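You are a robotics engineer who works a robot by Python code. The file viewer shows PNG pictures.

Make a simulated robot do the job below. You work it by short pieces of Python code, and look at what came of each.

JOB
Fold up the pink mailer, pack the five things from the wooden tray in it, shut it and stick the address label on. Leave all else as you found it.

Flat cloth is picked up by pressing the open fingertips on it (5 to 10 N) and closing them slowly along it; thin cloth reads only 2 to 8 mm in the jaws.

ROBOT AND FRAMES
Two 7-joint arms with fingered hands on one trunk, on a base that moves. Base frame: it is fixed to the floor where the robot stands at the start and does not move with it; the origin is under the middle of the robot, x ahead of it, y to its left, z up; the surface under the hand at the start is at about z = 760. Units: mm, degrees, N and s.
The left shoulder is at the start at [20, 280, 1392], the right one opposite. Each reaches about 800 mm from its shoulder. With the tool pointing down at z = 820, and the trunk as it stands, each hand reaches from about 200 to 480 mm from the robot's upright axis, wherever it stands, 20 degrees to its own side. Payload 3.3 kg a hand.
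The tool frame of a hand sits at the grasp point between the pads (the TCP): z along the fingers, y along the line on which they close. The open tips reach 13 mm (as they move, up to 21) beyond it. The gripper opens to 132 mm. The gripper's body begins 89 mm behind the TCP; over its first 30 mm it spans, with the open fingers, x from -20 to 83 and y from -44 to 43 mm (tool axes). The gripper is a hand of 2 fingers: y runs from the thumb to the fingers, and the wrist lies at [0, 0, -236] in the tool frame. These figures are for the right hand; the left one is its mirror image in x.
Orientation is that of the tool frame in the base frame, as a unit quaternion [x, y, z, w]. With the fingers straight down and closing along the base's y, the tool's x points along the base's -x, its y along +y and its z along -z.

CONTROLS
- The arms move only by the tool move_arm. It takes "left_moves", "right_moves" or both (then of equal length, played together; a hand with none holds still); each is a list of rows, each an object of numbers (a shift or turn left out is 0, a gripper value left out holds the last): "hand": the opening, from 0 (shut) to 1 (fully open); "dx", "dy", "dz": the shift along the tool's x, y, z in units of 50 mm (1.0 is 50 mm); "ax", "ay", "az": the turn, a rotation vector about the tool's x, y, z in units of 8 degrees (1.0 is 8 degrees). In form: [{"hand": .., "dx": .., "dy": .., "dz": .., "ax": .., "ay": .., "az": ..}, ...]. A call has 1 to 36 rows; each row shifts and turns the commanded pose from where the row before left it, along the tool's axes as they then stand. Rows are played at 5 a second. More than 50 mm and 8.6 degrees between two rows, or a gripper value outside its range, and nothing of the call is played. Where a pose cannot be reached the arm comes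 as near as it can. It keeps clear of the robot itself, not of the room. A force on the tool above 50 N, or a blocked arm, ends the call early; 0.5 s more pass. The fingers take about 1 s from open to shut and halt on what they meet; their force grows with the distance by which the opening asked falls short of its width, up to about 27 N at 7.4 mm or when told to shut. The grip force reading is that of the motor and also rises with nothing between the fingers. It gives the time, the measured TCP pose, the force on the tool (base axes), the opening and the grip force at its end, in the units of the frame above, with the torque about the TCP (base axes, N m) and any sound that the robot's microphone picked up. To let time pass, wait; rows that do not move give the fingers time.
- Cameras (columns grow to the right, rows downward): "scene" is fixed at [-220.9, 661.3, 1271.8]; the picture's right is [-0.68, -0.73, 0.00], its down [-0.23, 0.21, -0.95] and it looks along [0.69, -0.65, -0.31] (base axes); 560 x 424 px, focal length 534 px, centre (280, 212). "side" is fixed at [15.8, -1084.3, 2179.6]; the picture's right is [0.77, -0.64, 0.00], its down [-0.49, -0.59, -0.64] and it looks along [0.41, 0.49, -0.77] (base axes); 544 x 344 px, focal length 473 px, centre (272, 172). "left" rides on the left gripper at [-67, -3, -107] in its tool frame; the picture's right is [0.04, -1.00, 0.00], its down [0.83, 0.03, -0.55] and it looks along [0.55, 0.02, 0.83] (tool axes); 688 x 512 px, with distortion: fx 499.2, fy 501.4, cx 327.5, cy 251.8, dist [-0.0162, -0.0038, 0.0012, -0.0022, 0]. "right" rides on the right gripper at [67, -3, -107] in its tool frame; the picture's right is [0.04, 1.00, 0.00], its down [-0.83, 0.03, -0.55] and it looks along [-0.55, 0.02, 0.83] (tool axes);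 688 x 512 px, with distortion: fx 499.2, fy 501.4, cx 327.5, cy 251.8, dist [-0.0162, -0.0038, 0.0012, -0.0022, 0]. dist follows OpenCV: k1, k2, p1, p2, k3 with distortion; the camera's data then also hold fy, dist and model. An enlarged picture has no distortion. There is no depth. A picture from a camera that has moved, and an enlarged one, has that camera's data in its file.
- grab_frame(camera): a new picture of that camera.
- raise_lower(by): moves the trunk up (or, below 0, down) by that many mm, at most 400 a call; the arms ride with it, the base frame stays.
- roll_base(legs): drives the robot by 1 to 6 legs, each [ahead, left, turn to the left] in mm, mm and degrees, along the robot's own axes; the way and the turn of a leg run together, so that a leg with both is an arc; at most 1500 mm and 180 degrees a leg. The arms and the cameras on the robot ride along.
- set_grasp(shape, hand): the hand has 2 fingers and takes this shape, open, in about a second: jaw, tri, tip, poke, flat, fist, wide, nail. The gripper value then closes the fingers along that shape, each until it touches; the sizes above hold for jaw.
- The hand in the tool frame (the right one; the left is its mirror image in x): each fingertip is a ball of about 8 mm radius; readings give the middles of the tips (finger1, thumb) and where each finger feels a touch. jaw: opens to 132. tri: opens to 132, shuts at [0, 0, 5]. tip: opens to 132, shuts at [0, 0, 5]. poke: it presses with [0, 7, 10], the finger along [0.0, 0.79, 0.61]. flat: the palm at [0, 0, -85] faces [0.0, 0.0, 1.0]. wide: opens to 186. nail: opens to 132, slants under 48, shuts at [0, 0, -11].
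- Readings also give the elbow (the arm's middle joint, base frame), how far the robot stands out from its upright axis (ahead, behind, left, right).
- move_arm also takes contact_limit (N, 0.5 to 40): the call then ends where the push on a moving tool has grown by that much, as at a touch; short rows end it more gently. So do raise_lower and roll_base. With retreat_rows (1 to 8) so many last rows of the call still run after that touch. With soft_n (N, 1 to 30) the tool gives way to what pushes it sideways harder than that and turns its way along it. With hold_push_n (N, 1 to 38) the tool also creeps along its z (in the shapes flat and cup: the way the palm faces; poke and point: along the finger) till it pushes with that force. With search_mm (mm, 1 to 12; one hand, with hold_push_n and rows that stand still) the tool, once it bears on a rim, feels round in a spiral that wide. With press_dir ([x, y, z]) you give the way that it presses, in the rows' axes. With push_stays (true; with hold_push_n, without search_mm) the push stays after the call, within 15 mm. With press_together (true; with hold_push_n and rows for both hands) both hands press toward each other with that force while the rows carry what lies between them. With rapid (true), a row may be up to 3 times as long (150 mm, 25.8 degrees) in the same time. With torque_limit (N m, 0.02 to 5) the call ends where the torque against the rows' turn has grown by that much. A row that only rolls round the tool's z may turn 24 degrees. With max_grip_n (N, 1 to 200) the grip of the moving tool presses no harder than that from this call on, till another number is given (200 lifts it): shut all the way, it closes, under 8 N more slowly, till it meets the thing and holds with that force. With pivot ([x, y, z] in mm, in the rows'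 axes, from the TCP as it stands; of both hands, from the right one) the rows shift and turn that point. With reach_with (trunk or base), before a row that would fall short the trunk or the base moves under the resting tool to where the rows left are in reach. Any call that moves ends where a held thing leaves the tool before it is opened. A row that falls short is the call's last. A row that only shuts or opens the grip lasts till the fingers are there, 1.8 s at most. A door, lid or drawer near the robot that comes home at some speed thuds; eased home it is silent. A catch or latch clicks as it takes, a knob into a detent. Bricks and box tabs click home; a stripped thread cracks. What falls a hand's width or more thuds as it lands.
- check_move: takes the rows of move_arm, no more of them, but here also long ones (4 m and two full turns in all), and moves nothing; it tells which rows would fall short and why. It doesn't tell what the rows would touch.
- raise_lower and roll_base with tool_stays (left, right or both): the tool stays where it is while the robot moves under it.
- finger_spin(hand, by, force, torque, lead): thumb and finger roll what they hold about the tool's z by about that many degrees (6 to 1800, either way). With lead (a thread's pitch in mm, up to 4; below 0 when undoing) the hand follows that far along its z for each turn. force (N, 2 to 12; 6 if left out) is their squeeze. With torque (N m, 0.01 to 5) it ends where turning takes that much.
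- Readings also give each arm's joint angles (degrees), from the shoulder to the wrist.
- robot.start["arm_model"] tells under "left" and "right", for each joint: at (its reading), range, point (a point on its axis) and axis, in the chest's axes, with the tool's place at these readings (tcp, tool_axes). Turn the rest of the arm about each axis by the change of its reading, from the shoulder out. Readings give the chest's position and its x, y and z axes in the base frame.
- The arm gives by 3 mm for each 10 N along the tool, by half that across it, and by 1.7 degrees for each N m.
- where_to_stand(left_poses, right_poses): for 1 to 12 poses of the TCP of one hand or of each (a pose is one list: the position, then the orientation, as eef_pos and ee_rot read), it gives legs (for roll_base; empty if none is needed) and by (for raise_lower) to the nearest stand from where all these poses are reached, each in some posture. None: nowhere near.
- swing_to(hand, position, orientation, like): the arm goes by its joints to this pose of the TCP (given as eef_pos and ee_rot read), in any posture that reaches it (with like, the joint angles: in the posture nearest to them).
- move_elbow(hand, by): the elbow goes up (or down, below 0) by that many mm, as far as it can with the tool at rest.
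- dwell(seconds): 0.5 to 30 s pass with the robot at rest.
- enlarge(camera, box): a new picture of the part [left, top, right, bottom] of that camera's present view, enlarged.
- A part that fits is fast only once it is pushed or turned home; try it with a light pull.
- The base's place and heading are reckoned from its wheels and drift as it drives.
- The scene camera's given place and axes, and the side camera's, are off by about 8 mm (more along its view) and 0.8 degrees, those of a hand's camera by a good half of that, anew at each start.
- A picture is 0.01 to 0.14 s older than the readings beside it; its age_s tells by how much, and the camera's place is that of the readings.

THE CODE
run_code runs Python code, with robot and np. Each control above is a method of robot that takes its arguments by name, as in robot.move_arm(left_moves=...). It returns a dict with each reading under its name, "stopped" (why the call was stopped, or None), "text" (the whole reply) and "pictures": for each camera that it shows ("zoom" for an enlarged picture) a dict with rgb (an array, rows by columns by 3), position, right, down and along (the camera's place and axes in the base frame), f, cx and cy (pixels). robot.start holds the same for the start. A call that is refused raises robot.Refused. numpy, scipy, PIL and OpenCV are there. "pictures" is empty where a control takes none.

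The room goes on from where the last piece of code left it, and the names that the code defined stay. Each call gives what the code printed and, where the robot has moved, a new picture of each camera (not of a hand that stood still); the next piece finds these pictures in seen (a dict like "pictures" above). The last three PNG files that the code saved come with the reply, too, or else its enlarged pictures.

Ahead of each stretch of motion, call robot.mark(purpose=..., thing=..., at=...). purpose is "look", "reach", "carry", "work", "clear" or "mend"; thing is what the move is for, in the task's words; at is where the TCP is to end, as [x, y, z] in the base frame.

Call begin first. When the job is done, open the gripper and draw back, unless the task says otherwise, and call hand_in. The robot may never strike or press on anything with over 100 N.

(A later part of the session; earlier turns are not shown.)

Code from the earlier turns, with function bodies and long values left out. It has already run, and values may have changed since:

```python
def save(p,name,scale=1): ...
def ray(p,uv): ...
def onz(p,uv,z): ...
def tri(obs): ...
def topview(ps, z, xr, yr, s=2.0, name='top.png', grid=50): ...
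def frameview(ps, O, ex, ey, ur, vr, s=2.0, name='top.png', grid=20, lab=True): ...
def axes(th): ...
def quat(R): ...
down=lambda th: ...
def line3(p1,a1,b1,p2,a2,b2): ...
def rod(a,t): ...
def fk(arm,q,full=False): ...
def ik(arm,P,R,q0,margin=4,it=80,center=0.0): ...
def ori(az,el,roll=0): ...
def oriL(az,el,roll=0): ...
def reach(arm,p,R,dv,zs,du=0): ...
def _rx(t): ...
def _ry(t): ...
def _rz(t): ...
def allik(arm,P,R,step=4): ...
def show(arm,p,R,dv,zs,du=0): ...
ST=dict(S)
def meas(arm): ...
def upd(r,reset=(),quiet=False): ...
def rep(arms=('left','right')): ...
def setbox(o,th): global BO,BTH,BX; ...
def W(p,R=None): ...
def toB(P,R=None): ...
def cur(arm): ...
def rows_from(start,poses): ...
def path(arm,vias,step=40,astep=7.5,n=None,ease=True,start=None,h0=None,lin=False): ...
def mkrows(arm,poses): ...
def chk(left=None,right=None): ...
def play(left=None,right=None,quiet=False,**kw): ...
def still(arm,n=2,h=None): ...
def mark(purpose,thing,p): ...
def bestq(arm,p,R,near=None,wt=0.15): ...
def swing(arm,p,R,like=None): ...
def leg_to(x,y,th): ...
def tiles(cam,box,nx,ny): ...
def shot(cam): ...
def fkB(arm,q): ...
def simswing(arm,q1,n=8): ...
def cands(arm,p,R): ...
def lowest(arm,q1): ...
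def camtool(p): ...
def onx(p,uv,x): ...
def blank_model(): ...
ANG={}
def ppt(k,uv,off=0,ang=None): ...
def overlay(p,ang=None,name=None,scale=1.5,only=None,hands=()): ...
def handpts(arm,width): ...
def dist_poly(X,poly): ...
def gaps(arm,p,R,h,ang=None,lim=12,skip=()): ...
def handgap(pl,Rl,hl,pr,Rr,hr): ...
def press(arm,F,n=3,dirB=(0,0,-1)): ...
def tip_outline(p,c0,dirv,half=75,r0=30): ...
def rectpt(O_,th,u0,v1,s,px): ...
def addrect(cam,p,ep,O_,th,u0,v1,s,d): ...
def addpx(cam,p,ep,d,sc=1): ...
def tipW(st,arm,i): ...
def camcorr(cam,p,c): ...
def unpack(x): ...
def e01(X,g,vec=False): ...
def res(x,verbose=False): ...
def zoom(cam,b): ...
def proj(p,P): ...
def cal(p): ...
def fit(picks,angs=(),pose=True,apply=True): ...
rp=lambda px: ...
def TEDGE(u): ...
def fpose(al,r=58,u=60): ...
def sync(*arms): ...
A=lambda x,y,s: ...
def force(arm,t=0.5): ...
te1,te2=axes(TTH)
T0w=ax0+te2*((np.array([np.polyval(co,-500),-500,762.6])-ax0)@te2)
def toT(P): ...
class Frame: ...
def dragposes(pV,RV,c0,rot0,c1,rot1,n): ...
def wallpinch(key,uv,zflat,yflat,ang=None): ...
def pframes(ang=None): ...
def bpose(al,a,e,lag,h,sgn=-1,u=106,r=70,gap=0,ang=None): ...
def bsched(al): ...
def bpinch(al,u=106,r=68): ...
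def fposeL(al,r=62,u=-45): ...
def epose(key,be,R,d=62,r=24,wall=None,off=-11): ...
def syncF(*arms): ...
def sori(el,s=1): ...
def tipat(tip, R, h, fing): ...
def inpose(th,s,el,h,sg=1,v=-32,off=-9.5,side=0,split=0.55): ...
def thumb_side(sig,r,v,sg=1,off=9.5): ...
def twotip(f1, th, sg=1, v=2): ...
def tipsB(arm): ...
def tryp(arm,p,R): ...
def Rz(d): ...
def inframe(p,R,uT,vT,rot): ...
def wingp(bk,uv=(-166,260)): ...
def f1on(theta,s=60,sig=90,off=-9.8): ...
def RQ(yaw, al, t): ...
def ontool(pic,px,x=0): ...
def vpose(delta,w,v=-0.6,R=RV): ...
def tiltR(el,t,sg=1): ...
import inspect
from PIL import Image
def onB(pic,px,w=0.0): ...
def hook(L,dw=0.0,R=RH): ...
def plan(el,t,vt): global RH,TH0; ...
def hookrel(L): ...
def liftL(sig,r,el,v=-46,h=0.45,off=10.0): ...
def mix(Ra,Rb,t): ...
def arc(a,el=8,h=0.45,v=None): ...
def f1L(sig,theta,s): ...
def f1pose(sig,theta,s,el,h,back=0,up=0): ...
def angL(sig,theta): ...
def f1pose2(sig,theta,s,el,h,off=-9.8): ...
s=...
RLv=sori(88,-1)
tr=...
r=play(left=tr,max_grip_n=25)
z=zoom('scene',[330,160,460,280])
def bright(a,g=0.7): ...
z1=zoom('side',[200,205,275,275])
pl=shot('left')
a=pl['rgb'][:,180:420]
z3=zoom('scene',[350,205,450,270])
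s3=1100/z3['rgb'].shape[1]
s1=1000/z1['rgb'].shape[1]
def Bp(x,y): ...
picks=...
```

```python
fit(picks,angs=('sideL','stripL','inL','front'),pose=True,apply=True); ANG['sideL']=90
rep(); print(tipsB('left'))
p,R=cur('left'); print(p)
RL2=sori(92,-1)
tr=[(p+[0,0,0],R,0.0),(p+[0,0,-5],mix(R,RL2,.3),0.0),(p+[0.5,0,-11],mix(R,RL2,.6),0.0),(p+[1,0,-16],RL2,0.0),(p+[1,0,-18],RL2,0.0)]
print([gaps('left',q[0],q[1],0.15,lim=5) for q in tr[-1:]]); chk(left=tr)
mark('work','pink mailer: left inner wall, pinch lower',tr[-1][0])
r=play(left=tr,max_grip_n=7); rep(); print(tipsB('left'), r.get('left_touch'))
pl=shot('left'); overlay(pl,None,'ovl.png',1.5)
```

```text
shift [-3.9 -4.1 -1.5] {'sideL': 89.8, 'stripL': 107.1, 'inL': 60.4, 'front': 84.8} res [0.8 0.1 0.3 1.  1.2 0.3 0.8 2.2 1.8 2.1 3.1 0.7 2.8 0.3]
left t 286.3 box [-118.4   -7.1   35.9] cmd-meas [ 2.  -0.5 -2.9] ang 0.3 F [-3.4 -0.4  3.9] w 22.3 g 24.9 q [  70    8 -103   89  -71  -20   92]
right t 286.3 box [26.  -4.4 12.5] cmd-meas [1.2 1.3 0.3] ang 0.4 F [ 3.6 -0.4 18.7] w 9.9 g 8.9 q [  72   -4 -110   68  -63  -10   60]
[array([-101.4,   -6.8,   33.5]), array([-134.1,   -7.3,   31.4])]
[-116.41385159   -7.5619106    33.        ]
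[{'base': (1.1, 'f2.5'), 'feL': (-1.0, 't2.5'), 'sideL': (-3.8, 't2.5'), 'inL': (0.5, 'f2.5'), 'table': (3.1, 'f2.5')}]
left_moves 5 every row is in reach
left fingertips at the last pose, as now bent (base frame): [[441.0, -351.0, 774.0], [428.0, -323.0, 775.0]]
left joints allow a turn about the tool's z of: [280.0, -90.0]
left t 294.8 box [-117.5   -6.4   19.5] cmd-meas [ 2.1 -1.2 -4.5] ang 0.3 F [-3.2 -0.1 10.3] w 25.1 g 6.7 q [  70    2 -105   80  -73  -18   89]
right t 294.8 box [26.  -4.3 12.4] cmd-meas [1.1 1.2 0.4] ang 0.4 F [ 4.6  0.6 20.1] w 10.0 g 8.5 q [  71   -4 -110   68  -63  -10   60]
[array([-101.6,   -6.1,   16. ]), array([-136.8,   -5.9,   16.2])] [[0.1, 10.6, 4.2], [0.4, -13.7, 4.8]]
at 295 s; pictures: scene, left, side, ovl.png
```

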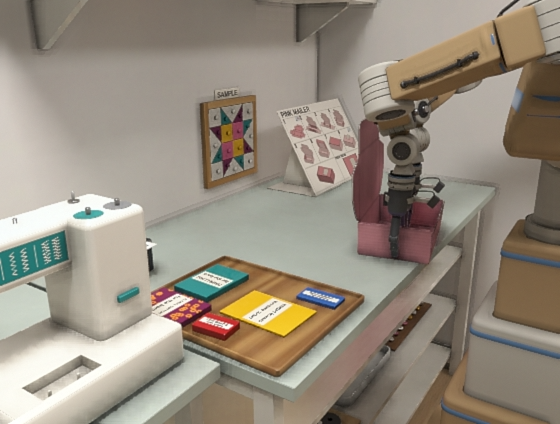

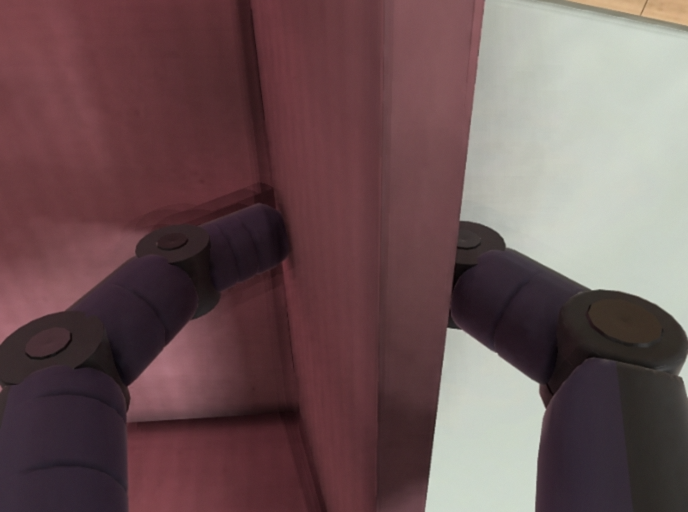

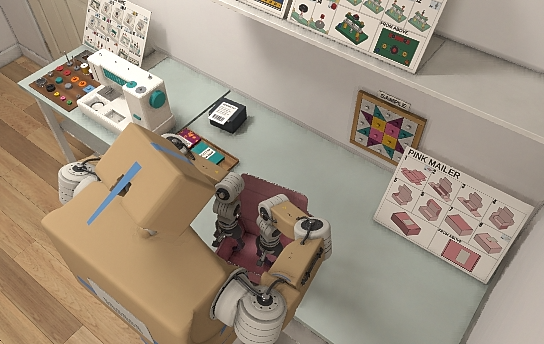

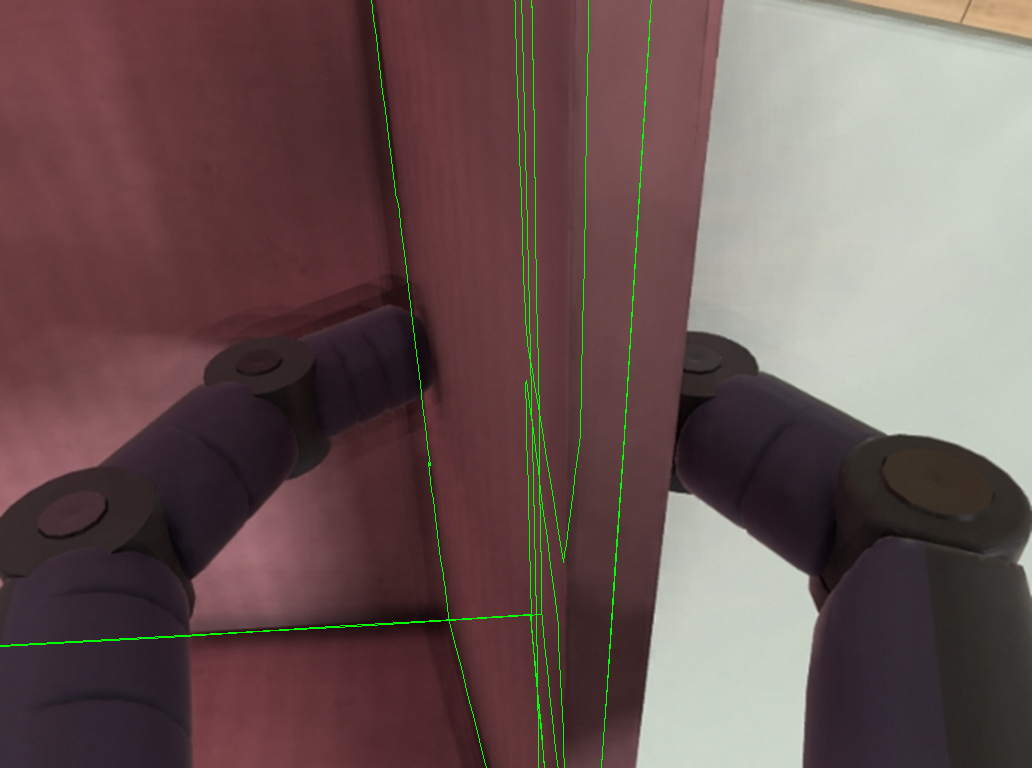

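```python
p,R=cur('left'); print(p)
tr=[(np.array([-117,-7,20.5]),R,0.0),(np.array([-119,-7,22.5]),R,0.0),(np.array([-121.5,-7,22.5]),R,0.0),(np.array([-123.5,-7,22.]),R,0.0),(np.array([-124.5,-7,21.]),R,0.0),(np.array([-124.5,-7,21.]),R,0.0)]
mark('work','pink mailer: left inner wall tabs into their slots',tr[-1][0])
r=play(left=tr,max_grip_n=200); rep(); print(tipsB('left'), r.get('left_touch'))
pl=shot('left'); overlay(pl,dict(ANG,stripL=90,inL=90),'ovl.png',1.5)
```

```text
[-115.41385159   -7.5619106    15.        ]
left joints allow a turn about the tool's z of: [280.0, -90.0]
left t 296.7 box [-124.2   -8.1   20.5] cmd-meas [-0.3  1.1  0.5] ang 0.3 F [2.3 0.6 0.3] w 13.2 g 27.1 q [  72    4 -109   84  -70  -17   92]
right t 296.7 box [26.  -4.7 12.4] cmd-meas [1.2 1.6 0.4] ang 0.5 F [ 3.3  0.6 18.9] w 9.9 g 9.0 q [  72   -4 -110   68  -63  -10   60]
[array([-115.3,   -7.8,   18.3]), array([-133.7,   -7.4,   18.4])] [[-0.5, 4.5, 2.4], [-0.9, -4.9, 2.3]]
at 297 s; pictures: scene, left, side, ovl.png
```

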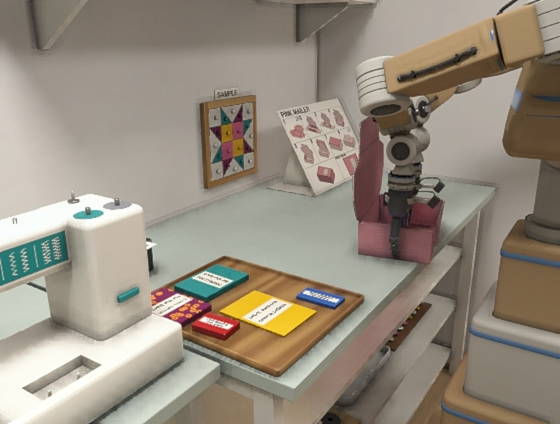

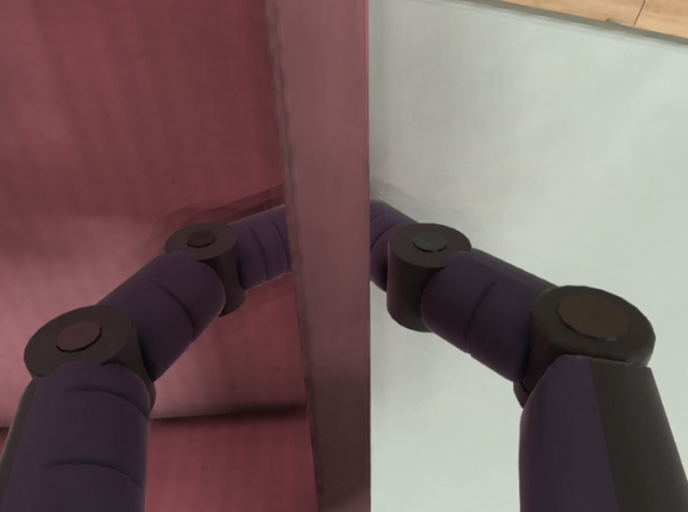

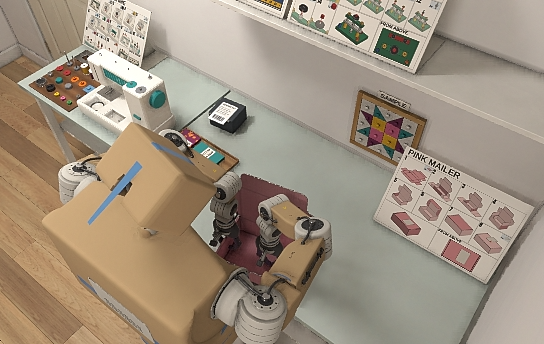

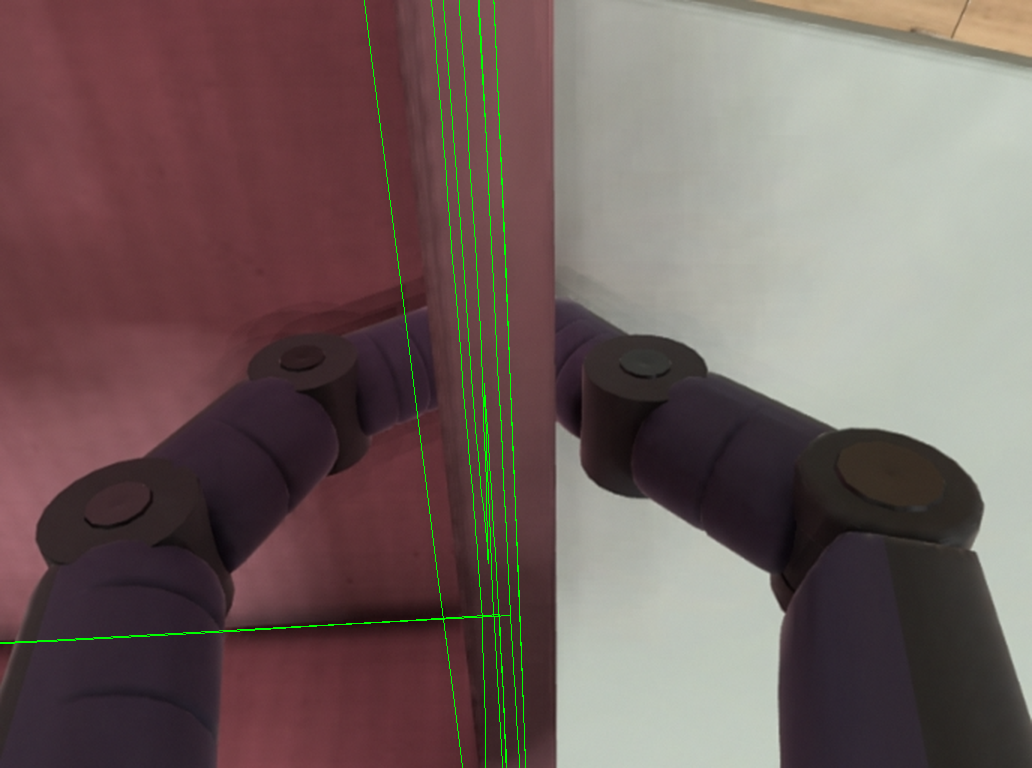

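```python
print([l for l in r['text'].split('\n') if 'heard' in l])
p,R=cur('left')
tr=[(p+[0,0,-1.5],R,0.0),(p+[0,0,-3.5],R,0.0),(p+[0,0,-5.0],R,0.0),(p+[0,0,-5.0],R,0.0)]
r=play(left=tr,max_grip_n=9); rep(); print(tipsB('left'), r.get('left_touch'))
z1=zoom('side',[200,205,275,275]); Image.fromarray(bright(z1['rgb'])).resize((1000,int(1000*z1['rgb'].shape[0]/z1['rgb'].shape[1])),Image.BICUBIC).save('a.png')
z3=zoom('scene',[350,205,450,270]); Image.fromarray(bright(z3['rgb'])).resize((1100,int(1100*z3['rgb'].shape[0]/z3['rgb'].shape[1])),Image.BICUBIC).save('c.png')
```

```text
[]
left joints allow a turn about the tool's z of: [280.0, -90.0]|heard: click, click
left t 300.2 box [-125.2   -8.1   18.3] cmd-meas [ 0.7  1.1 -2.3] ang 0.3 F [-1.7 -1.7  4.4] w 14.2 g 9.4 q [  72    4 -109   83  -70  -16   91]
right t 300.2 box [26.  -4.7 12.4] cmd-meas [1.2 1.6 0.4] ang 0.4 F [ 4.8  0.  19.4] w 9.9 g 8.8 q [  71   -4 -110   68  -63  -10   60]
[array([-112.4,   -8.1,   13.5]), array([-134.8,   -7.5,   16.2])] [[0.2, 6.1, 3.7], [-0.4, -4.2, 1.4]]
at 301 s; pictures: scene, side, a.png, c.png
```

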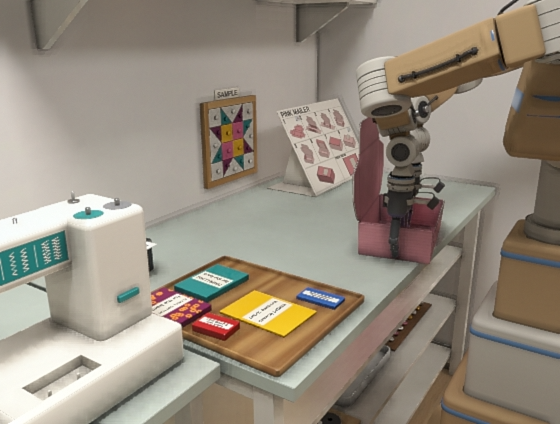

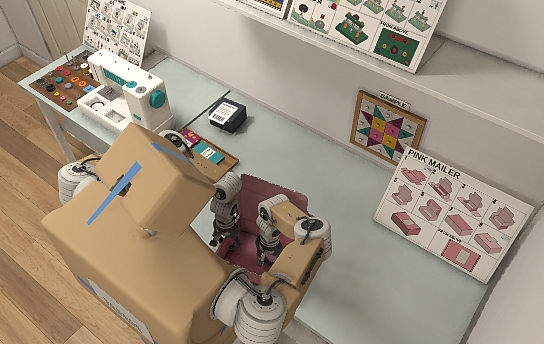

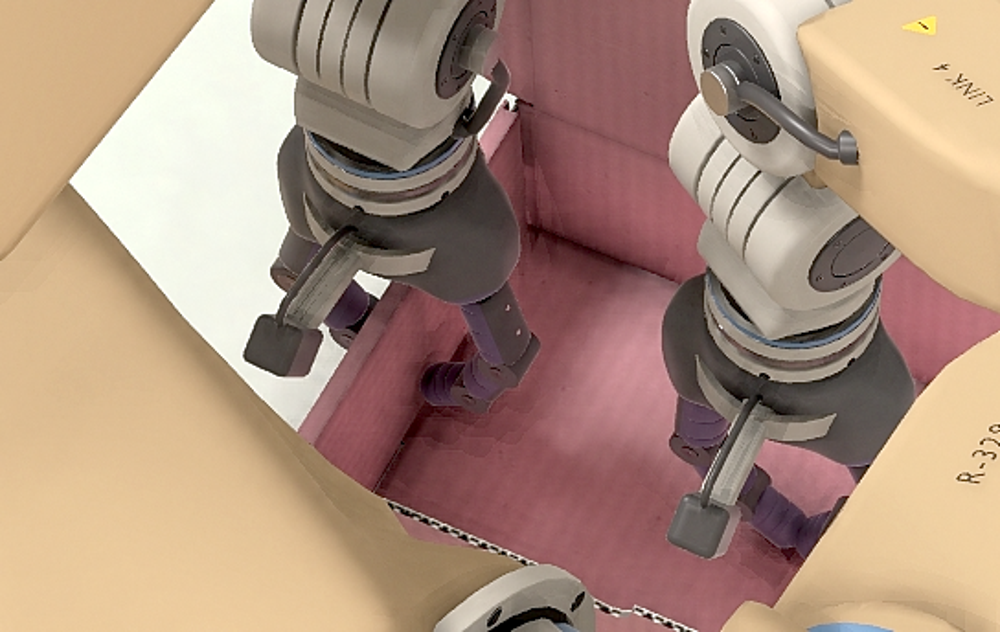

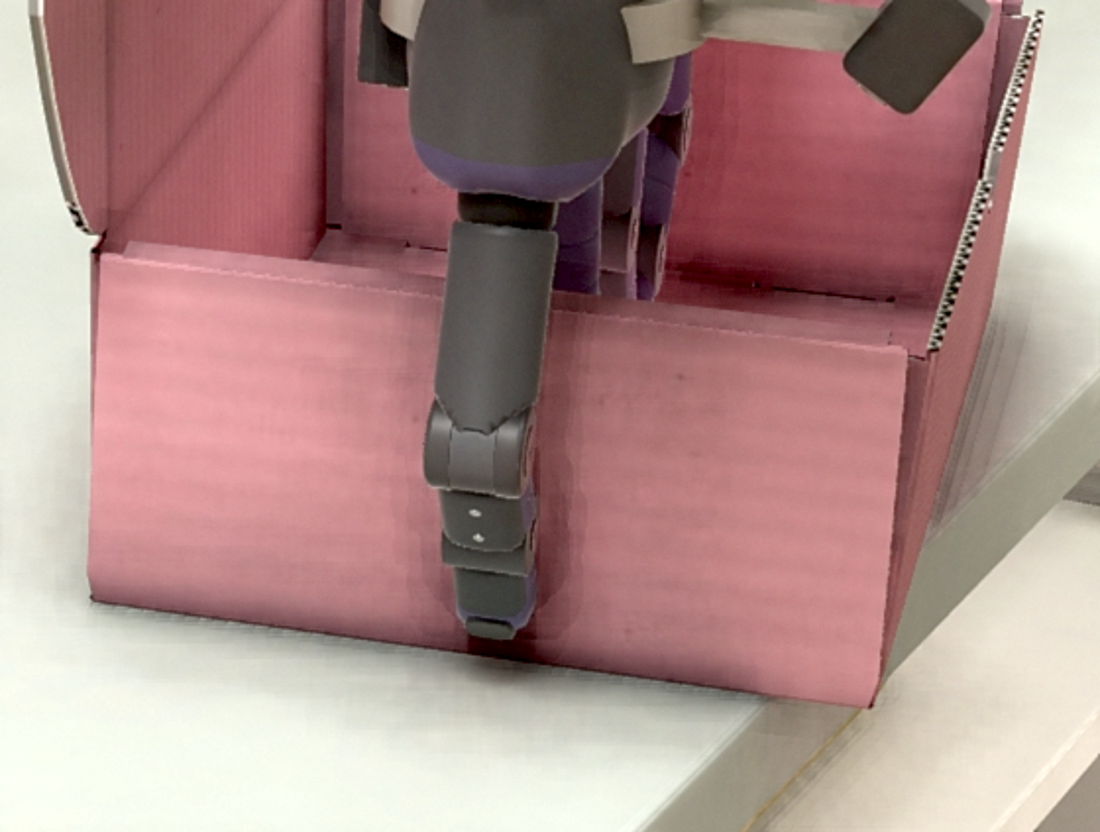

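```python
ANG.update(stripL=90,inL=90,front=85.5)
def big(z,name,Wd=1200,g=None):
    a=z['rgb'] if g is None else bright(z['rgb'],g)
    s=Wd/a.shape[1]; Image.fromarray(a).resize((Wd,int(a.shape[0]*s)),Image.BICUBIC).save(name); return s
zd=zoom('side',[195,88,265,143]); sd=big(zd,'a.png',1100,0.7)
zt=zoom('scene',[135,235,375,395]); st=big(zt,'b.png',1400)
zs=zoom('side',[155,115,255,195]); ss=big(zs,'c.png',1100)
print(zd['rgb'].shape,sd,zt['rgb'].shape,st,ss); print(T0w,te1,te2)
```

```text
(344, 544, 3) 2.0220588235294117 (424, 560, 3) 2.5 2.0220588235294117
[ 401.78803169 -446.0552072   762.6       ] [ 0.23344536 -0.97236992  0.        ] [0.97236992 0.23344536 0.        ]
at 305 s; pictures: a.png, b.png, c.png
```

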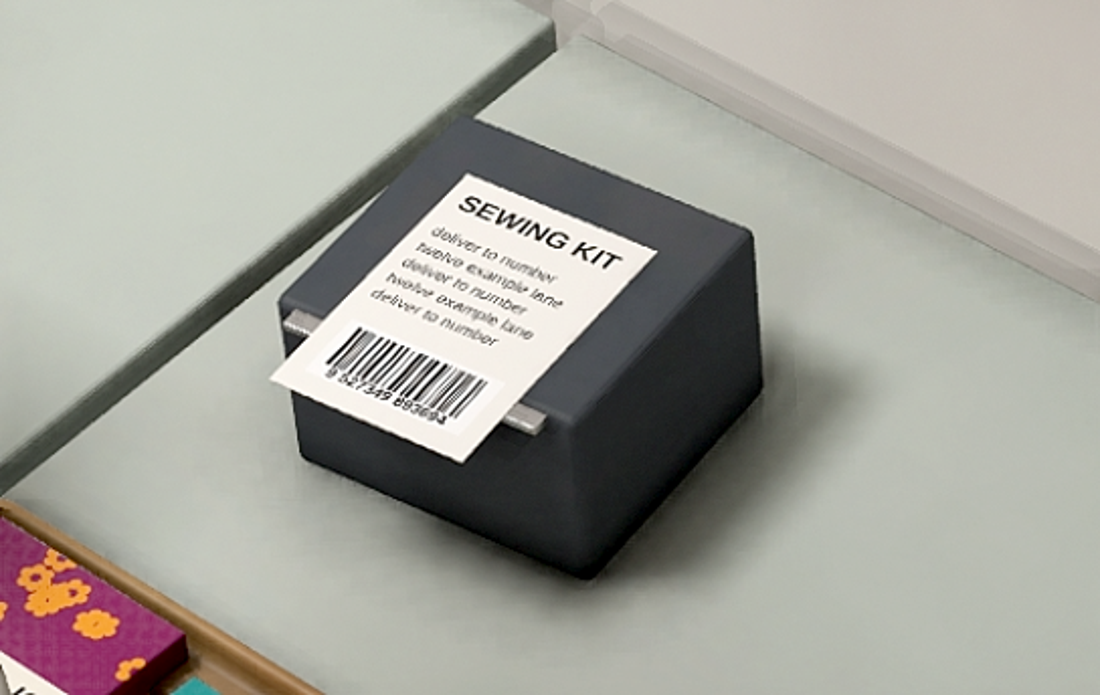

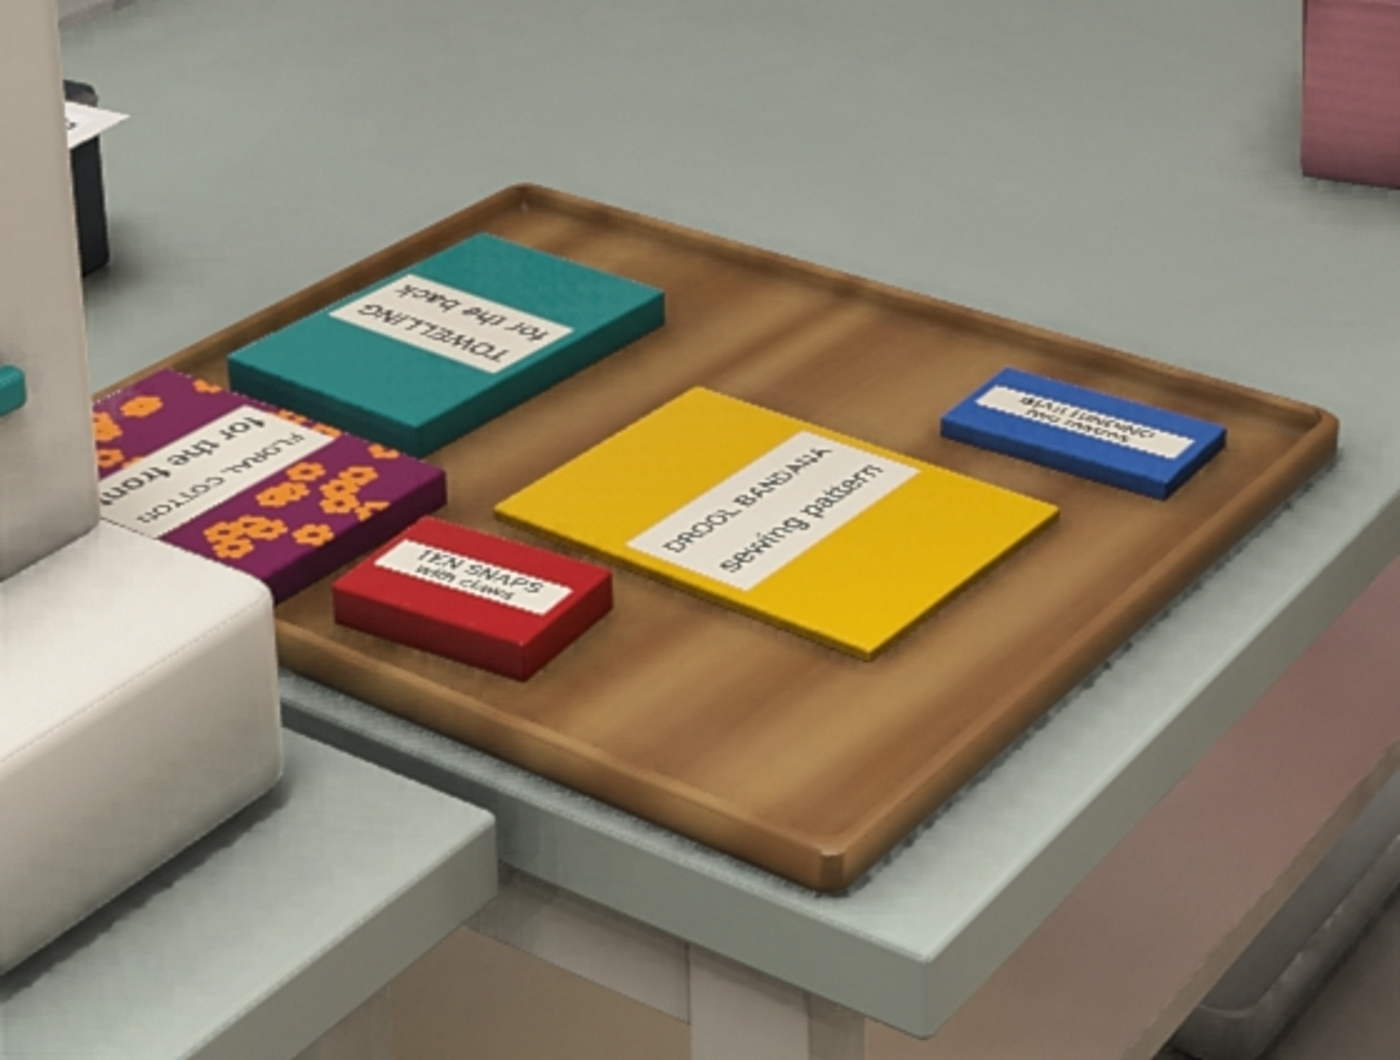

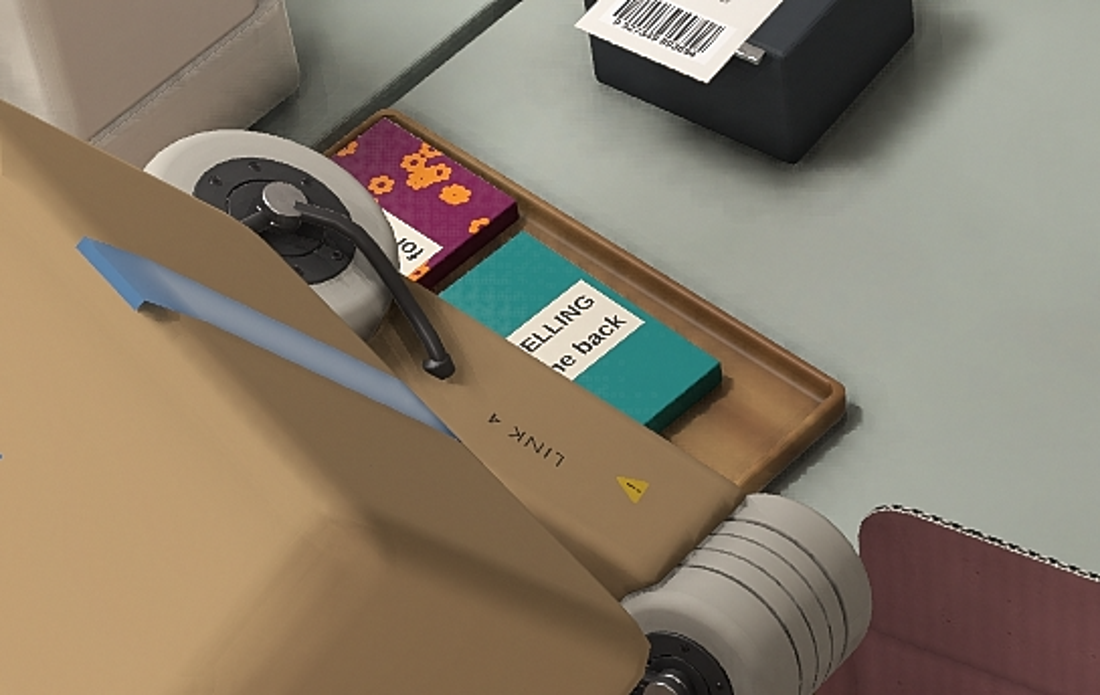

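```python
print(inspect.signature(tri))
def TT(P): return np.round(toT(P),1)
def tri2(*a):
    M=np.zeros((3,3)); b=np.zeros(3); rs=[]
    for pic,px in a:
        o=np.array(pic['position'],float); d=ray(pic,px); d=np.array(d[1] if isinstance(d,tuple) else d,float); d/=np.linalg.norm(d)
        Q=np.eye(3)-np.outer(d,d); M+=Q; b+=Q@o; rs.append((Q,o))
    P=np.linalg.solve(M,b); return P,[round(float(np.linalg.norm(Q@(P-o))),1) for Q,o in rs]
for n,a,b in [('towel BR',(482,233),(720,364)),('towel BL',(230,353),(523,231)),('cotton BR',(168,367),(517,205)),('tray',(522,183),(843,388)),('label FR',(129,117),(707,82)),('disp bottom',(105,268),(795,163))]:
    P,e=tri2((zt,A(*a,st)),(zs,A(*b,ss))); print(n,TT(P),e)
def onT(pic,px,w): return TT(onz(pic,px,762.6+w))
def hgt(pic,pb,pt,wb):
    P=onz(pic,pb,762.6+wb); ws=np.arange(-5,120,0.2); d=[np.linalg.norm(np.array(proj(pic,np.array([P[0],P[1],762.6+w])))[:2]-pt) for w in ws]; return round(ws[np.argmin(d)]-wb,1)
for n,pb,pt in [('towel',(664,322),(664,292)),('cotton',(446,503),(446,470)),('pattern',(868,659),(868,651)),('blue',(1165,498),(1165,480)),('red',(523,681),(523,645)),('tray',(833,893),(833,852))]:
    print(n,hgt(zt,A(*pb,st),np.array(A(*pt,st)),4 if n!='tray' else -2))
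print('disp',hgt(zd,A(590,580,sd),np.array(A(572,422,sd)),-2),hgt(zd,A(763,388,sd),np.array(A(750,230,sd)),-2),hgt(zd,A(302,458,sd),np.array(A(280,297,sd)),-2))
print([onT(zd,A(*p,sd),-2) for p in [(302,458),(590,580),(763,388)]])
for w in (60,66,72): print(w,[onT(zd,A(*p,sd),w) for p in [(467,174),(657,251),(462,463),(271,380),(283,322),(540,432)]])
```

```text
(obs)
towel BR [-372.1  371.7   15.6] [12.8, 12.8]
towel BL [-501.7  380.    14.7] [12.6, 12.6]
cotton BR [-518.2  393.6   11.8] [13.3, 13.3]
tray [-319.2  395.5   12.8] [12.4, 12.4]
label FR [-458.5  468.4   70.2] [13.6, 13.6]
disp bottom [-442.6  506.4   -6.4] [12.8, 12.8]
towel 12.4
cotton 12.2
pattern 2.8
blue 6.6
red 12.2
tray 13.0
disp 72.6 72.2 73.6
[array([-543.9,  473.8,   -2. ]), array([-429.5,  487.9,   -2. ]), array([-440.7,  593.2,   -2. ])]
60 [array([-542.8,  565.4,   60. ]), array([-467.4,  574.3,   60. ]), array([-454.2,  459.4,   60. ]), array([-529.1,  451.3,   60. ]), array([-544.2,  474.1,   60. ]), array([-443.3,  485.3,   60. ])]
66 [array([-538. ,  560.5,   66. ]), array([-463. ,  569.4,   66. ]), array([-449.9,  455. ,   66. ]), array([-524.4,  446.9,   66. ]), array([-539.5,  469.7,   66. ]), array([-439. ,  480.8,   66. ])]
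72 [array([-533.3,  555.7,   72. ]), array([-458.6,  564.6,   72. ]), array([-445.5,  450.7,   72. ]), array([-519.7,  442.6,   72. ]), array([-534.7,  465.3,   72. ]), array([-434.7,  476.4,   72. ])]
at 305 s; pictures: none, as the robot has not moved
```

```python
items0={'towel':([(482,233),(664,292),(414,428),(230,353)],15),'pattern':([(696,386),(1059,510),(868,651),(496,510)],6),'blue':([(1003,368),(1226,428),(1165,480),(941,416)],10),'red':([(423,517),(613,572),(523,645),(333,585)],15),'cotton':([(168,367),(446,470),(268,590)],15),'tray':([(522,183),(1335,410),(833,852)],11)}
for n,(pp,w) in items0.items():
    c=np.array([onT(zt,A(*p,st),w)[:2] for p in pp]); e=np.diff(np.vstack([c,c[:1]]),axis=0)
    print(n,c.tolist(),'len',np.round(np.linalg.norm(e,axis=1)),'ang',np.round(np.degrees(np.arctan2(e[:,1],e[:,0]))),'ctr',np.round((c[0]+c[2])/2))
print('side:',[onT(zs,A(*p,ss),15).tolist() for p in [(720,364),(523,231),(517,205),(385,116),(843,388)]])
print('table corner',onT(zt,A(925,962,st),-2),'sewing table corner',[onT(zt,A(495,817,st),w) for w in (-2,10,20)], 'machine',onT(zt,A(283,775,st),10))
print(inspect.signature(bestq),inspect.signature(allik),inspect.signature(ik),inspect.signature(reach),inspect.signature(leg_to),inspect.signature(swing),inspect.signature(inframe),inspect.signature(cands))
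print([ (j['range']) for j in robot.start['arm_model']['left']['joints']] if 'joints' in robot.start['arm_model']['left'] else robot.start['arm_model']['left'])
```

```text
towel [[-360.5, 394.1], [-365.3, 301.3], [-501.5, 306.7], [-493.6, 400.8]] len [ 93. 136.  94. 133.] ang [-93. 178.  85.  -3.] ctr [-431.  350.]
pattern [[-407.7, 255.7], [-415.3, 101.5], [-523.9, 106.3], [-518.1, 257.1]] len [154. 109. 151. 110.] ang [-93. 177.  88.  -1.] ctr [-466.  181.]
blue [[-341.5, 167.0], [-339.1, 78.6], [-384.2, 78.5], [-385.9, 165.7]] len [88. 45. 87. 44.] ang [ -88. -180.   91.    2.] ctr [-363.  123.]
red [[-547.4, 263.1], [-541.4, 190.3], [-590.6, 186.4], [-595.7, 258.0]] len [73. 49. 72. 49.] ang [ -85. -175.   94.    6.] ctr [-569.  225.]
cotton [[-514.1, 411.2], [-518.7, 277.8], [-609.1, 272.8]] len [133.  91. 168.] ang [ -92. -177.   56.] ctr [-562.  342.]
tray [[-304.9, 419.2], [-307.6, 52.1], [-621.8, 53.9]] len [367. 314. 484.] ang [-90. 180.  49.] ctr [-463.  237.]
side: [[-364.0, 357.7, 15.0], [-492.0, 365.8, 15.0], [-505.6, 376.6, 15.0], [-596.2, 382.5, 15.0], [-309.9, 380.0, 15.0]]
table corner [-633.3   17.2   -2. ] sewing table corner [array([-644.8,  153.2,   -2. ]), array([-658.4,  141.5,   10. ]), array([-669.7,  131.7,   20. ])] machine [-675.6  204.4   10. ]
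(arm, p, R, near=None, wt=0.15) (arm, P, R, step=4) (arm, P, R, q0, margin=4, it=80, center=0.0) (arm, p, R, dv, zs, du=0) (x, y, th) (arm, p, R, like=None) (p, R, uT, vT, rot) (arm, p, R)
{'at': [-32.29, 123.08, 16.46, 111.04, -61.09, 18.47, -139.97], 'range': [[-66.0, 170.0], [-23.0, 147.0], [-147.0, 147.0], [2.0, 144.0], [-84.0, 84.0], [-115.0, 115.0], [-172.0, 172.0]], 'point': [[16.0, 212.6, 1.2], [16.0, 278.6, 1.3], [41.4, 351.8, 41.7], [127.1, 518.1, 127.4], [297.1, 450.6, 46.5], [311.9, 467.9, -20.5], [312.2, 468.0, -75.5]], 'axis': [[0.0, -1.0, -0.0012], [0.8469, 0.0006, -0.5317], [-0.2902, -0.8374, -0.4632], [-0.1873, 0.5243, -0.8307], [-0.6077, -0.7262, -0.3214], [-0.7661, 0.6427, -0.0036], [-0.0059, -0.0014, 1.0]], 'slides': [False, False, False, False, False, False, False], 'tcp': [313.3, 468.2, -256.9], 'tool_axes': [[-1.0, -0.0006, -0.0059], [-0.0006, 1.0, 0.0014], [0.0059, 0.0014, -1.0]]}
at 305 s; pictures: none, as the robot has not moved
```

```python
TX=np.column_stack([te1,te2,[0,0,1.]])
print(np.round(BX,3),np.round(TX,3))
P,R=meas('left')[:2]
import time; t=time.time(); o=allik('left',P,R); print(type(o),len(o),time.time()-t); print(o[:3] if isinstance(o,list) else o)
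print(bestq('left',*cur('left')))
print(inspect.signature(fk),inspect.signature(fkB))
o=fkB('left',ST['left_joint angles']) ; print(o if not isinstance(o,tuple) else [np.round(x,1) for x in o])
print(ST['chest position'],ST['chest axes'],ST['stands out'])
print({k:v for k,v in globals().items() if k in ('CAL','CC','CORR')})
```

```text
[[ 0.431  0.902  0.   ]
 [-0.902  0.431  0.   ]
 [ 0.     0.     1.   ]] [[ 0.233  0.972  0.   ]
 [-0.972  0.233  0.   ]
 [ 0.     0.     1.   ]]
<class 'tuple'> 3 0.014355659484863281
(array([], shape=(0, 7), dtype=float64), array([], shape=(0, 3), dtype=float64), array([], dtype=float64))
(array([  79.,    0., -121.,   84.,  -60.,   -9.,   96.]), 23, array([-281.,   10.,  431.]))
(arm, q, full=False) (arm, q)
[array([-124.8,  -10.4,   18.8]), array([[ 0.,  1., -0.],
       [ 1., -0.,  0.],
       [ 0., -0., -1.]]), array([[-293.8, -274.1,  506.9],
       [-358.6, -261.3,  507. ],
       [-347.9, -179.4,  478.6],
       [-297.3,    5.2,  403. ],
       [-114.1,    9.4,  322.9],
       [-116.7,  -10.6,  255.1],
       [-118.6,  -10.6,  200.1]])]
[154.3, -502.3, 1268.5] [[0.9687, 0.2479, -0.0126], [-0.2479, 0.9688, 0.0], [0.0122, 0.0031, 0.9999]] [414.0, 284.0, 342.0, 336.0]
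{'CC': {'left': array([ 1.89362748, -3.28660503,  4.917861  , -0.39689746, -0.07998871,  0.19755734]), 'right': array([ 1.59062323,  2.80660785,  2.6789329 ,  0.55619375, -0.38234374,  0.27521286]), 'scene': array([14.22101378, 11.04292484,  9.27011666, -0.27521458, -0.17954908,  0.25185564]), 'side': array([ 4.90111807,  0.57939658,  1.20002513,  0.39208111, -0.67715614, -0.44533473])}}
at 305 s; pictures: none, as the robot has not moved
```

```python
def T2B(pT,RT=None,du=0,dz=0):
    p=BX.T@(T0w+TX@(np.array(pT,float)-[du,0,dz])-BO)
    return p if RT is None else (p,BX.T@TX@RT)
def B2T(p,R=None):
    q=TX.T@(BO+BX@np.array(p,float)-T0w); return q if R is None else (q,TX.T@BX@R)
def solve(arm,pT,RT,du,dz):
    o=bestq(arm,*T2B(pT,RT,du,dz))
    if o is None or o[0] is None: return None
    return o[0],o[1],B2T(o[2])+[du,0,dz]
print(np.round(B2T([0,0,0])),BTH-13.5)
tests={'pat y_v':((-470,165,16),oriL(-90,88)),'pat y_u':((-470,165,16),oriL(0,70)),'towel y_v':((-435,335,18),oriL(-90,88)),'towel y_u55':((-435,335,18),oriL(0,55)),'cot55':((-562,325,18),oriL(0,55)),'cot45':((-562,325,18),oriL(0,45)),'red':((-570,208,18),oriL(0,70)),'blue':((-365,105,16),oriL(0,70)),
 'label':((-487,458,70),oriL(6.5,5,90)),'label15':((-487,458,70),oriL(6.5,15,90)),'box70':((-150,125,20),oriL(0,70)),'box55':((-150,125,30),oriL(0,55))}
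for du in (-150,-220):
  for dz in (0,-120,-200):
    print('du',du,'dz',dz,{k:(None if (s:=solve('left',*v,du,dz)) is None else int(s[1])) for k,v in tests.items()})
```

```text
[14. 88.  0.] 12.043770347105326
du -150 dz 0 {'pat y_v': 29, 'pat y_u': 33, 'towel y_v': None, 'towel y_u55': 37, 'cot55': 40, 'cot45': 47, 'red': 37, 'blue': 34, 'label': None, 'label15': None, 'box70': None, 'box55': 22}
du -150 dz -120 {'pat y_v': 23, 'pat y_u': 27, 'towel y_v': None, 'towel y_u55': 36, 'cot55': 39, 'cot45': 45, 'red': 24, 'blue': 22, 'label': 28, 'label15': 42, 'box70': None, 'box55': 14}
du -150 dz -200 {'pat y_v': 19, 'pat y_u': 20, 'towel y_v': None, 'towel y_u55': 33, 'cot55': 31, 'cot45': 32, 'red': 20, 'blue': 14, 'label': 52, 'label15': 56, 'box70': None, 'box55': 1}
du -220 dz 0 {'pat y_v': 27, 'pat y_u': 37, 'towel y_v': None, 'towel y_u55': 31, 'cot55': 42, 'cot45': 44, 'red': 36, 'blue': 32, 'label': None, 'label15': None, 'box70': None, 'box55': None}
du -220 dz -120 {'pat y_v': 20, 'pat y_u': 26, 'towel y_v': None, 'towel y_u55': 36, 'cot55': 39, 'cot45': 42, 'red': 28, 'blue': 23, 'label': 22, 'label15': 39, 'box70': None, 'box55': None}
du -220 dz -200 {'pat y_v': 16, 'pat y_u': 21, 'towel y_v': None, 'towel y_u55': 32, 'cot55': 32, 'cot45': 33, 'red': 23, 'blue': 14, 'label': 44, 'label15': 48, 'box70': None, 'box55': None}
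at 305 s; pictures: none, as the robot has not moved
```

```python
def mg(arm,p,R,du,dz):
    s=solve(arm,p,R,du,dz); return '--' if s is None else '%2d'%s[1]
for du,dz in [(0,0),(0,-120),(-60,0),(-60,-120),(-120,0),(-120,-120)]:
    print('du',du,'dz',dz,{k:mg('left',*v,du,dz) for k,v in tests.items() if not k.startswith('box') and 'y_v' not in k})
    for v in (110,160):
        print('   v',v,[ (az,el,mg('left',(-150,v,25),oriL(az,el),du,dz)) for az in (0,-20,-90) for el in (50,65,80)])
print(solve('left',(-150,125,30),oriL(0,55),-150,0), solve('left',(-150,125,30),oriL(0,55),-60,0))
```

```text
du 0 dz 0 {'pat y_u': '34', 'towel y_u55': '31', 'cot55': '--', 'cot45': '--', 'red': '42', 'blue': '25', 'label': '--', 'label15': '--'}
   v 110 [(0, 50, '36'), (0, 65, '35'), (0, 80, '27'), (-20, 50, '36'), (-20, 65, '36'), (-20, 80, '30'), (-90, 50, '47'), (-90, 65, '36'), (-90, 80, '24')]
   v 160 [(0, 50, '43'), (0, 65, '34'), (0, 80, '27'), (-20, 50, '45'), (-20, 65, '33'), (-20, 80, '31'), (-90, 50, '46'), (-90, 65, '39'), (-90, 80, '28')]
du 0 dz -120 {'pat y_u': '20', 'towel y_u55': '41', 'cot55': '40', 'cot45': '44', 'red': '26', 'blue': '22', 'label': '--', 'label15': '--'}
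   v 110 [(0, 50, '18'), (0, 65, '17'), (0, 80, '21'), (-20, 50, '15'), (-20, 65, '21'), (-20, 80, '21'), (-90, 50, '32'), (-90, 65, '20'), (-90, 80, ' 8')]
   v 160 [(0, 50, '26'), (0, 65, '20'), (0, 80, '22'), (-20, 50, '25'), (-20, 65, '28'), (-20, 80, '26'), (-90, 50, '36'), (-90, 65, '26'), (-90, 80, '16')]
du -60 dz 0 {'pat y_u': '32', 'towel y_u55': '40', 'cot55': '--', 'cot45': '24', 'red': '43', 'blue': '36', 'label': '--', 'label15': '--'}
   v 110 [(0, 50, '36'), (0, 65, '32'), (0, 80, '23'), (-20, 50, '41'), (-20, 65, '34'), (-20, 80, '27'), (-90, 50, '44'), (-90, 65, '32'), (-90, 80, '21')]
   v 160 [(0, 50, '35'), (0, 65, '28'), (0, 80, '22'), (-20, 50, '41'), (-20, 65, '35'), (-20, 80, '25'), (-90, 50, '44'), (-90, 65, '36'), (-90, 80, '26')]
du -60 dz -120 {'pat y_u': '28', 'towel y_u55': '40', 'cot55': '44', 'cot45': '43', 'red': '26', 'blue': '20', 'label': '--', 'label15': '33'}
   v 110 [(0, 50, '15'), (0, 65, '14'), (0, 80, '21'), (-20, 50, '21'), (-20, 65, '25'), (-20, 80, '26'), (-90, 50, '28'), (-90, 65, '16'), (-90, 80, ' 7')]
   v 160 [(0, 50, '22'), (0, 65, '21'), (0, 80, '21'), (-20, 50, '30'), (-20, 65, '26'), (-20, 80, '26'), (-90, 50, '32'), (-90, 65, '24'), (-90, 80, '15')]
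du -120 dz 0 {'pat y_u': '33', 'towel y_u55': '40', 'cot55': '35', 'cot45': '41', 'red': '39', 'blue': '35', 'label': '--', 'label15': '--'}
   v 110 [(0, 50, '27'), (0, 65, '25'), (0, 80, '--'), (-20, 50, '38'), (-20, 65, '28'), (-20, 80, '15'), (-90, 50, '43'), (-90, 65, '32'), (-90, 80, '20')]
   v 160 [(0, 50, '25'), (0, 65, '22'), (0, 80, '--'), (-20, 50, '35'), (-20, 65, '27'), (-20, 80, '--'), (-90, 50, '36'), (-90, 65, '28'), (-90, 80, '--')]
du -120 dz -120 {'pat y_u': '25', 'towel y_u55': '37', 'cot55': '41', 'cot45': '44', 'red': '20', 'blue': '17', 'label': '28', 'label15': '41'}
   v 110 [(0, 50, '13'), (0, 65, ' 9'), (0, 80, '--'), (-20, 50, '28'), (-20, 65, '17'), (-20, 80, '15'), (-90, 50, '27'), (-90, 65, '15'), (-90, 80, ' 4')]
   v 160 [(0, 50, '20'), (0, 65, '14'), (0, 80, '--'), (-20, 50, '32'), (-20, 65, '23'), (-20, 80, '--'), (-90, 50, '31'), (-90, 65, '20'), (-90, 80, '14')]
(array([ 31.,  -1., -85.,  80.,  27., -79., 148.]), 22, array([-399.3657301 ,  -94.56646725,  257.        ])) (array([ 25.,  14., -80.,  95.,  38., -76., 132.]), 37, array([-383.77090199, -119.64375569,  245.        ]))
at 305 s; pictures: none, as the robot has not moved
```

```python
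for du,bx in [(-105,(-135,175)),(-85,(-135,165)),(-105,(-135,145))]:
    b=np.array([*bx,0.]); print('du',du,'box',bx)
    print('  tray',{k:mg('left',*v,du,0) for k,v in tests.items() if not k.startswith('box')}, 'label-140',mg('left',*tests['label15'],du,-140))
    print('  place',[(el,dv,mg('left',b+[0,dv,w],oriL(0,el),du,0)) for el in (55,65,72) for dv,w in ((0,20),(-20,120))],'y_v',mg('left',b+[0,0,16],oriL(-90,70),du,0))
    print('  anchorR',[(el,t,mg('right',b+[0,0,42],tiltR(el,t),du,0)) for el in (88,78) for t in (0,12,22)])
    print('  anchorL',[(el,t,mg('left',b+[0,0,42],tiltR(el,t,-1),du,0)) for el in (88,78) for t in (0,12,22)])
    print('  tuck',[(a,el,mg(a,b+p,(ori(25,el) if a=='right' else oriL(-25,el)),du,0)) for a in ('left','right') for el,p in ((45,[0,-85,85]),)])
```

```text
du -105 box (-135, 175)
  tray {'pat y_v': '28', 'pat y_u': '32', 'towel y_v': '--', 'towel y_u55': '40', 'cot55': '32', 'cot45': '37', 'red': '40', 'blue': '36', 'label': '--', 'label15': '--'} label-140 46
  place [(55, 0, '24'), (55, -20, '23'), (65, 0, '21'), (65, -20, '18'), (72, 0, '--'), (72, -20, '--')] y_v 19
  anchorR [(88, 0, '--'), (88, 12, '--'), (88, 22, '--'), (78, 0, '--'), (78, 12, '--'), (78, 22, '22')]
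  anchorL [(88, 0, '--'), (88, 12, '--'), (88, 22, '21'), (78, 0, '--'), (78, 12, '25'), (78, 22, '31')]
  tuck [('left', 45, '34'), ('right', 45, '33')]
du -85 box (-135, 165)
  tray {'pat y_v': '29', 'pat y_u': '32', 'towel y_v': '--', 'towel y_u55': '42', 'cot55': '24', 'cot45': '33', 'red': '41', 'blue': '39', 'label': '--', 'label15': '--'} label-140 44
  place [(55, 0, '28'), (55, -20, '21'), (65, 0, '25'), (65, -20, '16'), (72, 0, '21'), (72, -20, '12')] y_v 26
  anchorR [(88, 0, '--'), (88, 12, '--'), (88, 22, '--'), (78, 0, '--'), (78, 12, '--'), (78, 22, '18')]
  anchorL [(88, 0, '--'), (88, 12, '19'), (88, 22, '24'), (78, 0, '21'), (78, 12, '29'), (78, 22, '34')]
  tuck [('left', 45, '30'), ('right', 45, '29')]
du -105 box (-135, 145)
  tray {'pat y_v': '28', 'pat y_u': '32', 'towel y_v': '--', 'towel y_u55': '40', 'cot55': '32', 'cot45': '37', 'red': '40', 'blue': '36', 'label': '--', 'label15': '--'} label-140 46
  place [(55, 0, '26'), (55, -20, '19'), (65, 0, '23'), (65, -20, '15'), (72, 0, '19'), (72, -20, '10')] y_v 26
  anchorR [(88, 0, '--'), (88, 12, '--'), (88, 22, '--'), (78, 0, '--'), (78, 12, '19'), (78, 22, '23')]
  anchorL [(88, 0, '--'), (88, 12, '--'), (88, 22, '22'), (78, 0, '20'), (78, 12, '27'), (78, 22, '31')]
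  tuck [('left', 45, '30'), ('right', 45, '30')]
at 305 s; pictures: none, as the robot has not moved
```

```python
pR,RR=cur('right'); pL,RLc=cur('left'); print(pR,pL)
c0=B2T([0,0,0]); a0=BTH-13.5
def inbox(p,R,c,a): return T2B(np.array([c[0],c[1],0])+Rz(a)@np.array(p,float),Rz(a)@R)
ptgt=np.array([-130,150.])
pk,Rk=T2B((235,60,195),sori(58,1))
trR=path('right',[(pR+[2,0,30],RR,0.0),(pR+[8,0,100],RR,0.1),(pk,Rk,0.3)],step=38)
print(len(trR))
pL0=np.array([-125,-7.5,20.0])
trL=[(pL*0.5+pL0*0.5,RLc,0.0),(pL0,RLc,0.0),(pL0,RLc,0.0),(pL0,RLc,0.0)]
n=9
for k in range(1,n+1):
    t=(1-np.cos(np.pi*k/n))/2
    c=c0[:2]+(ptgt-c0[:2])*[t,min(1,t*1.0+0.25*np.sin(np.pi*t))]; a=a0+(-1.5-a0)*t
    trL.append(inbox(pL0,RLc,c,a)+(0.0,))
m=max(len(trL),len(trR)); trL+= [trL[-1]]*(m-len(trL)); trR+=[trR[-1]]*(m-len(trR))
for a,b in zip(trL,trR): print(np.round(B2T(a[0])),np.round(B2T(b[0])))
chk(left=trL,right=trR)
```

```text
[27.18439482 -3.05700338 12.8       ] [-124.5   -7.    16. ]
10
[-106.   55.   18.] [43. 91. 33.]
[-106.   55.   20.] [45. 92. 69.]
[-106.   55.   20.] [ 48.  93. 104.]
[-106.   55.   20.] [ 54.  93. 126.]
[-111.   59.   20.] [ 70.  91. 146.]
[-124.   71.   20.] [ 94.  87. 163.]
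[-144.   88.   20.] [127.  81. 178.]
[-169.  107.   20.] [167.  73. 189.]
[-195.  123.   20.] [212.  64. 194.]
[-219.  134.   20.] [235.  60. 195.]
[-238.  141.   20.] [235.  60. 195.]
[-251.  144.   20.] [235.  60. 195.]
[-255.  146.   20.] [235.  60. 195.]
left_moves 13 every row is in reach
left fingertips at the last pose, as now bent (base frame): [[486.0, -173.0, 778.0], [482.0, -153.0, 781.0]]
right_moves 13 every row is in reach
right fingertips at the last pose, as now bent (base frame): [[515.0, -664.0, 944.0], [518.0, -674.0, 938.0]]
at 307 s; pictures: scene, side
```

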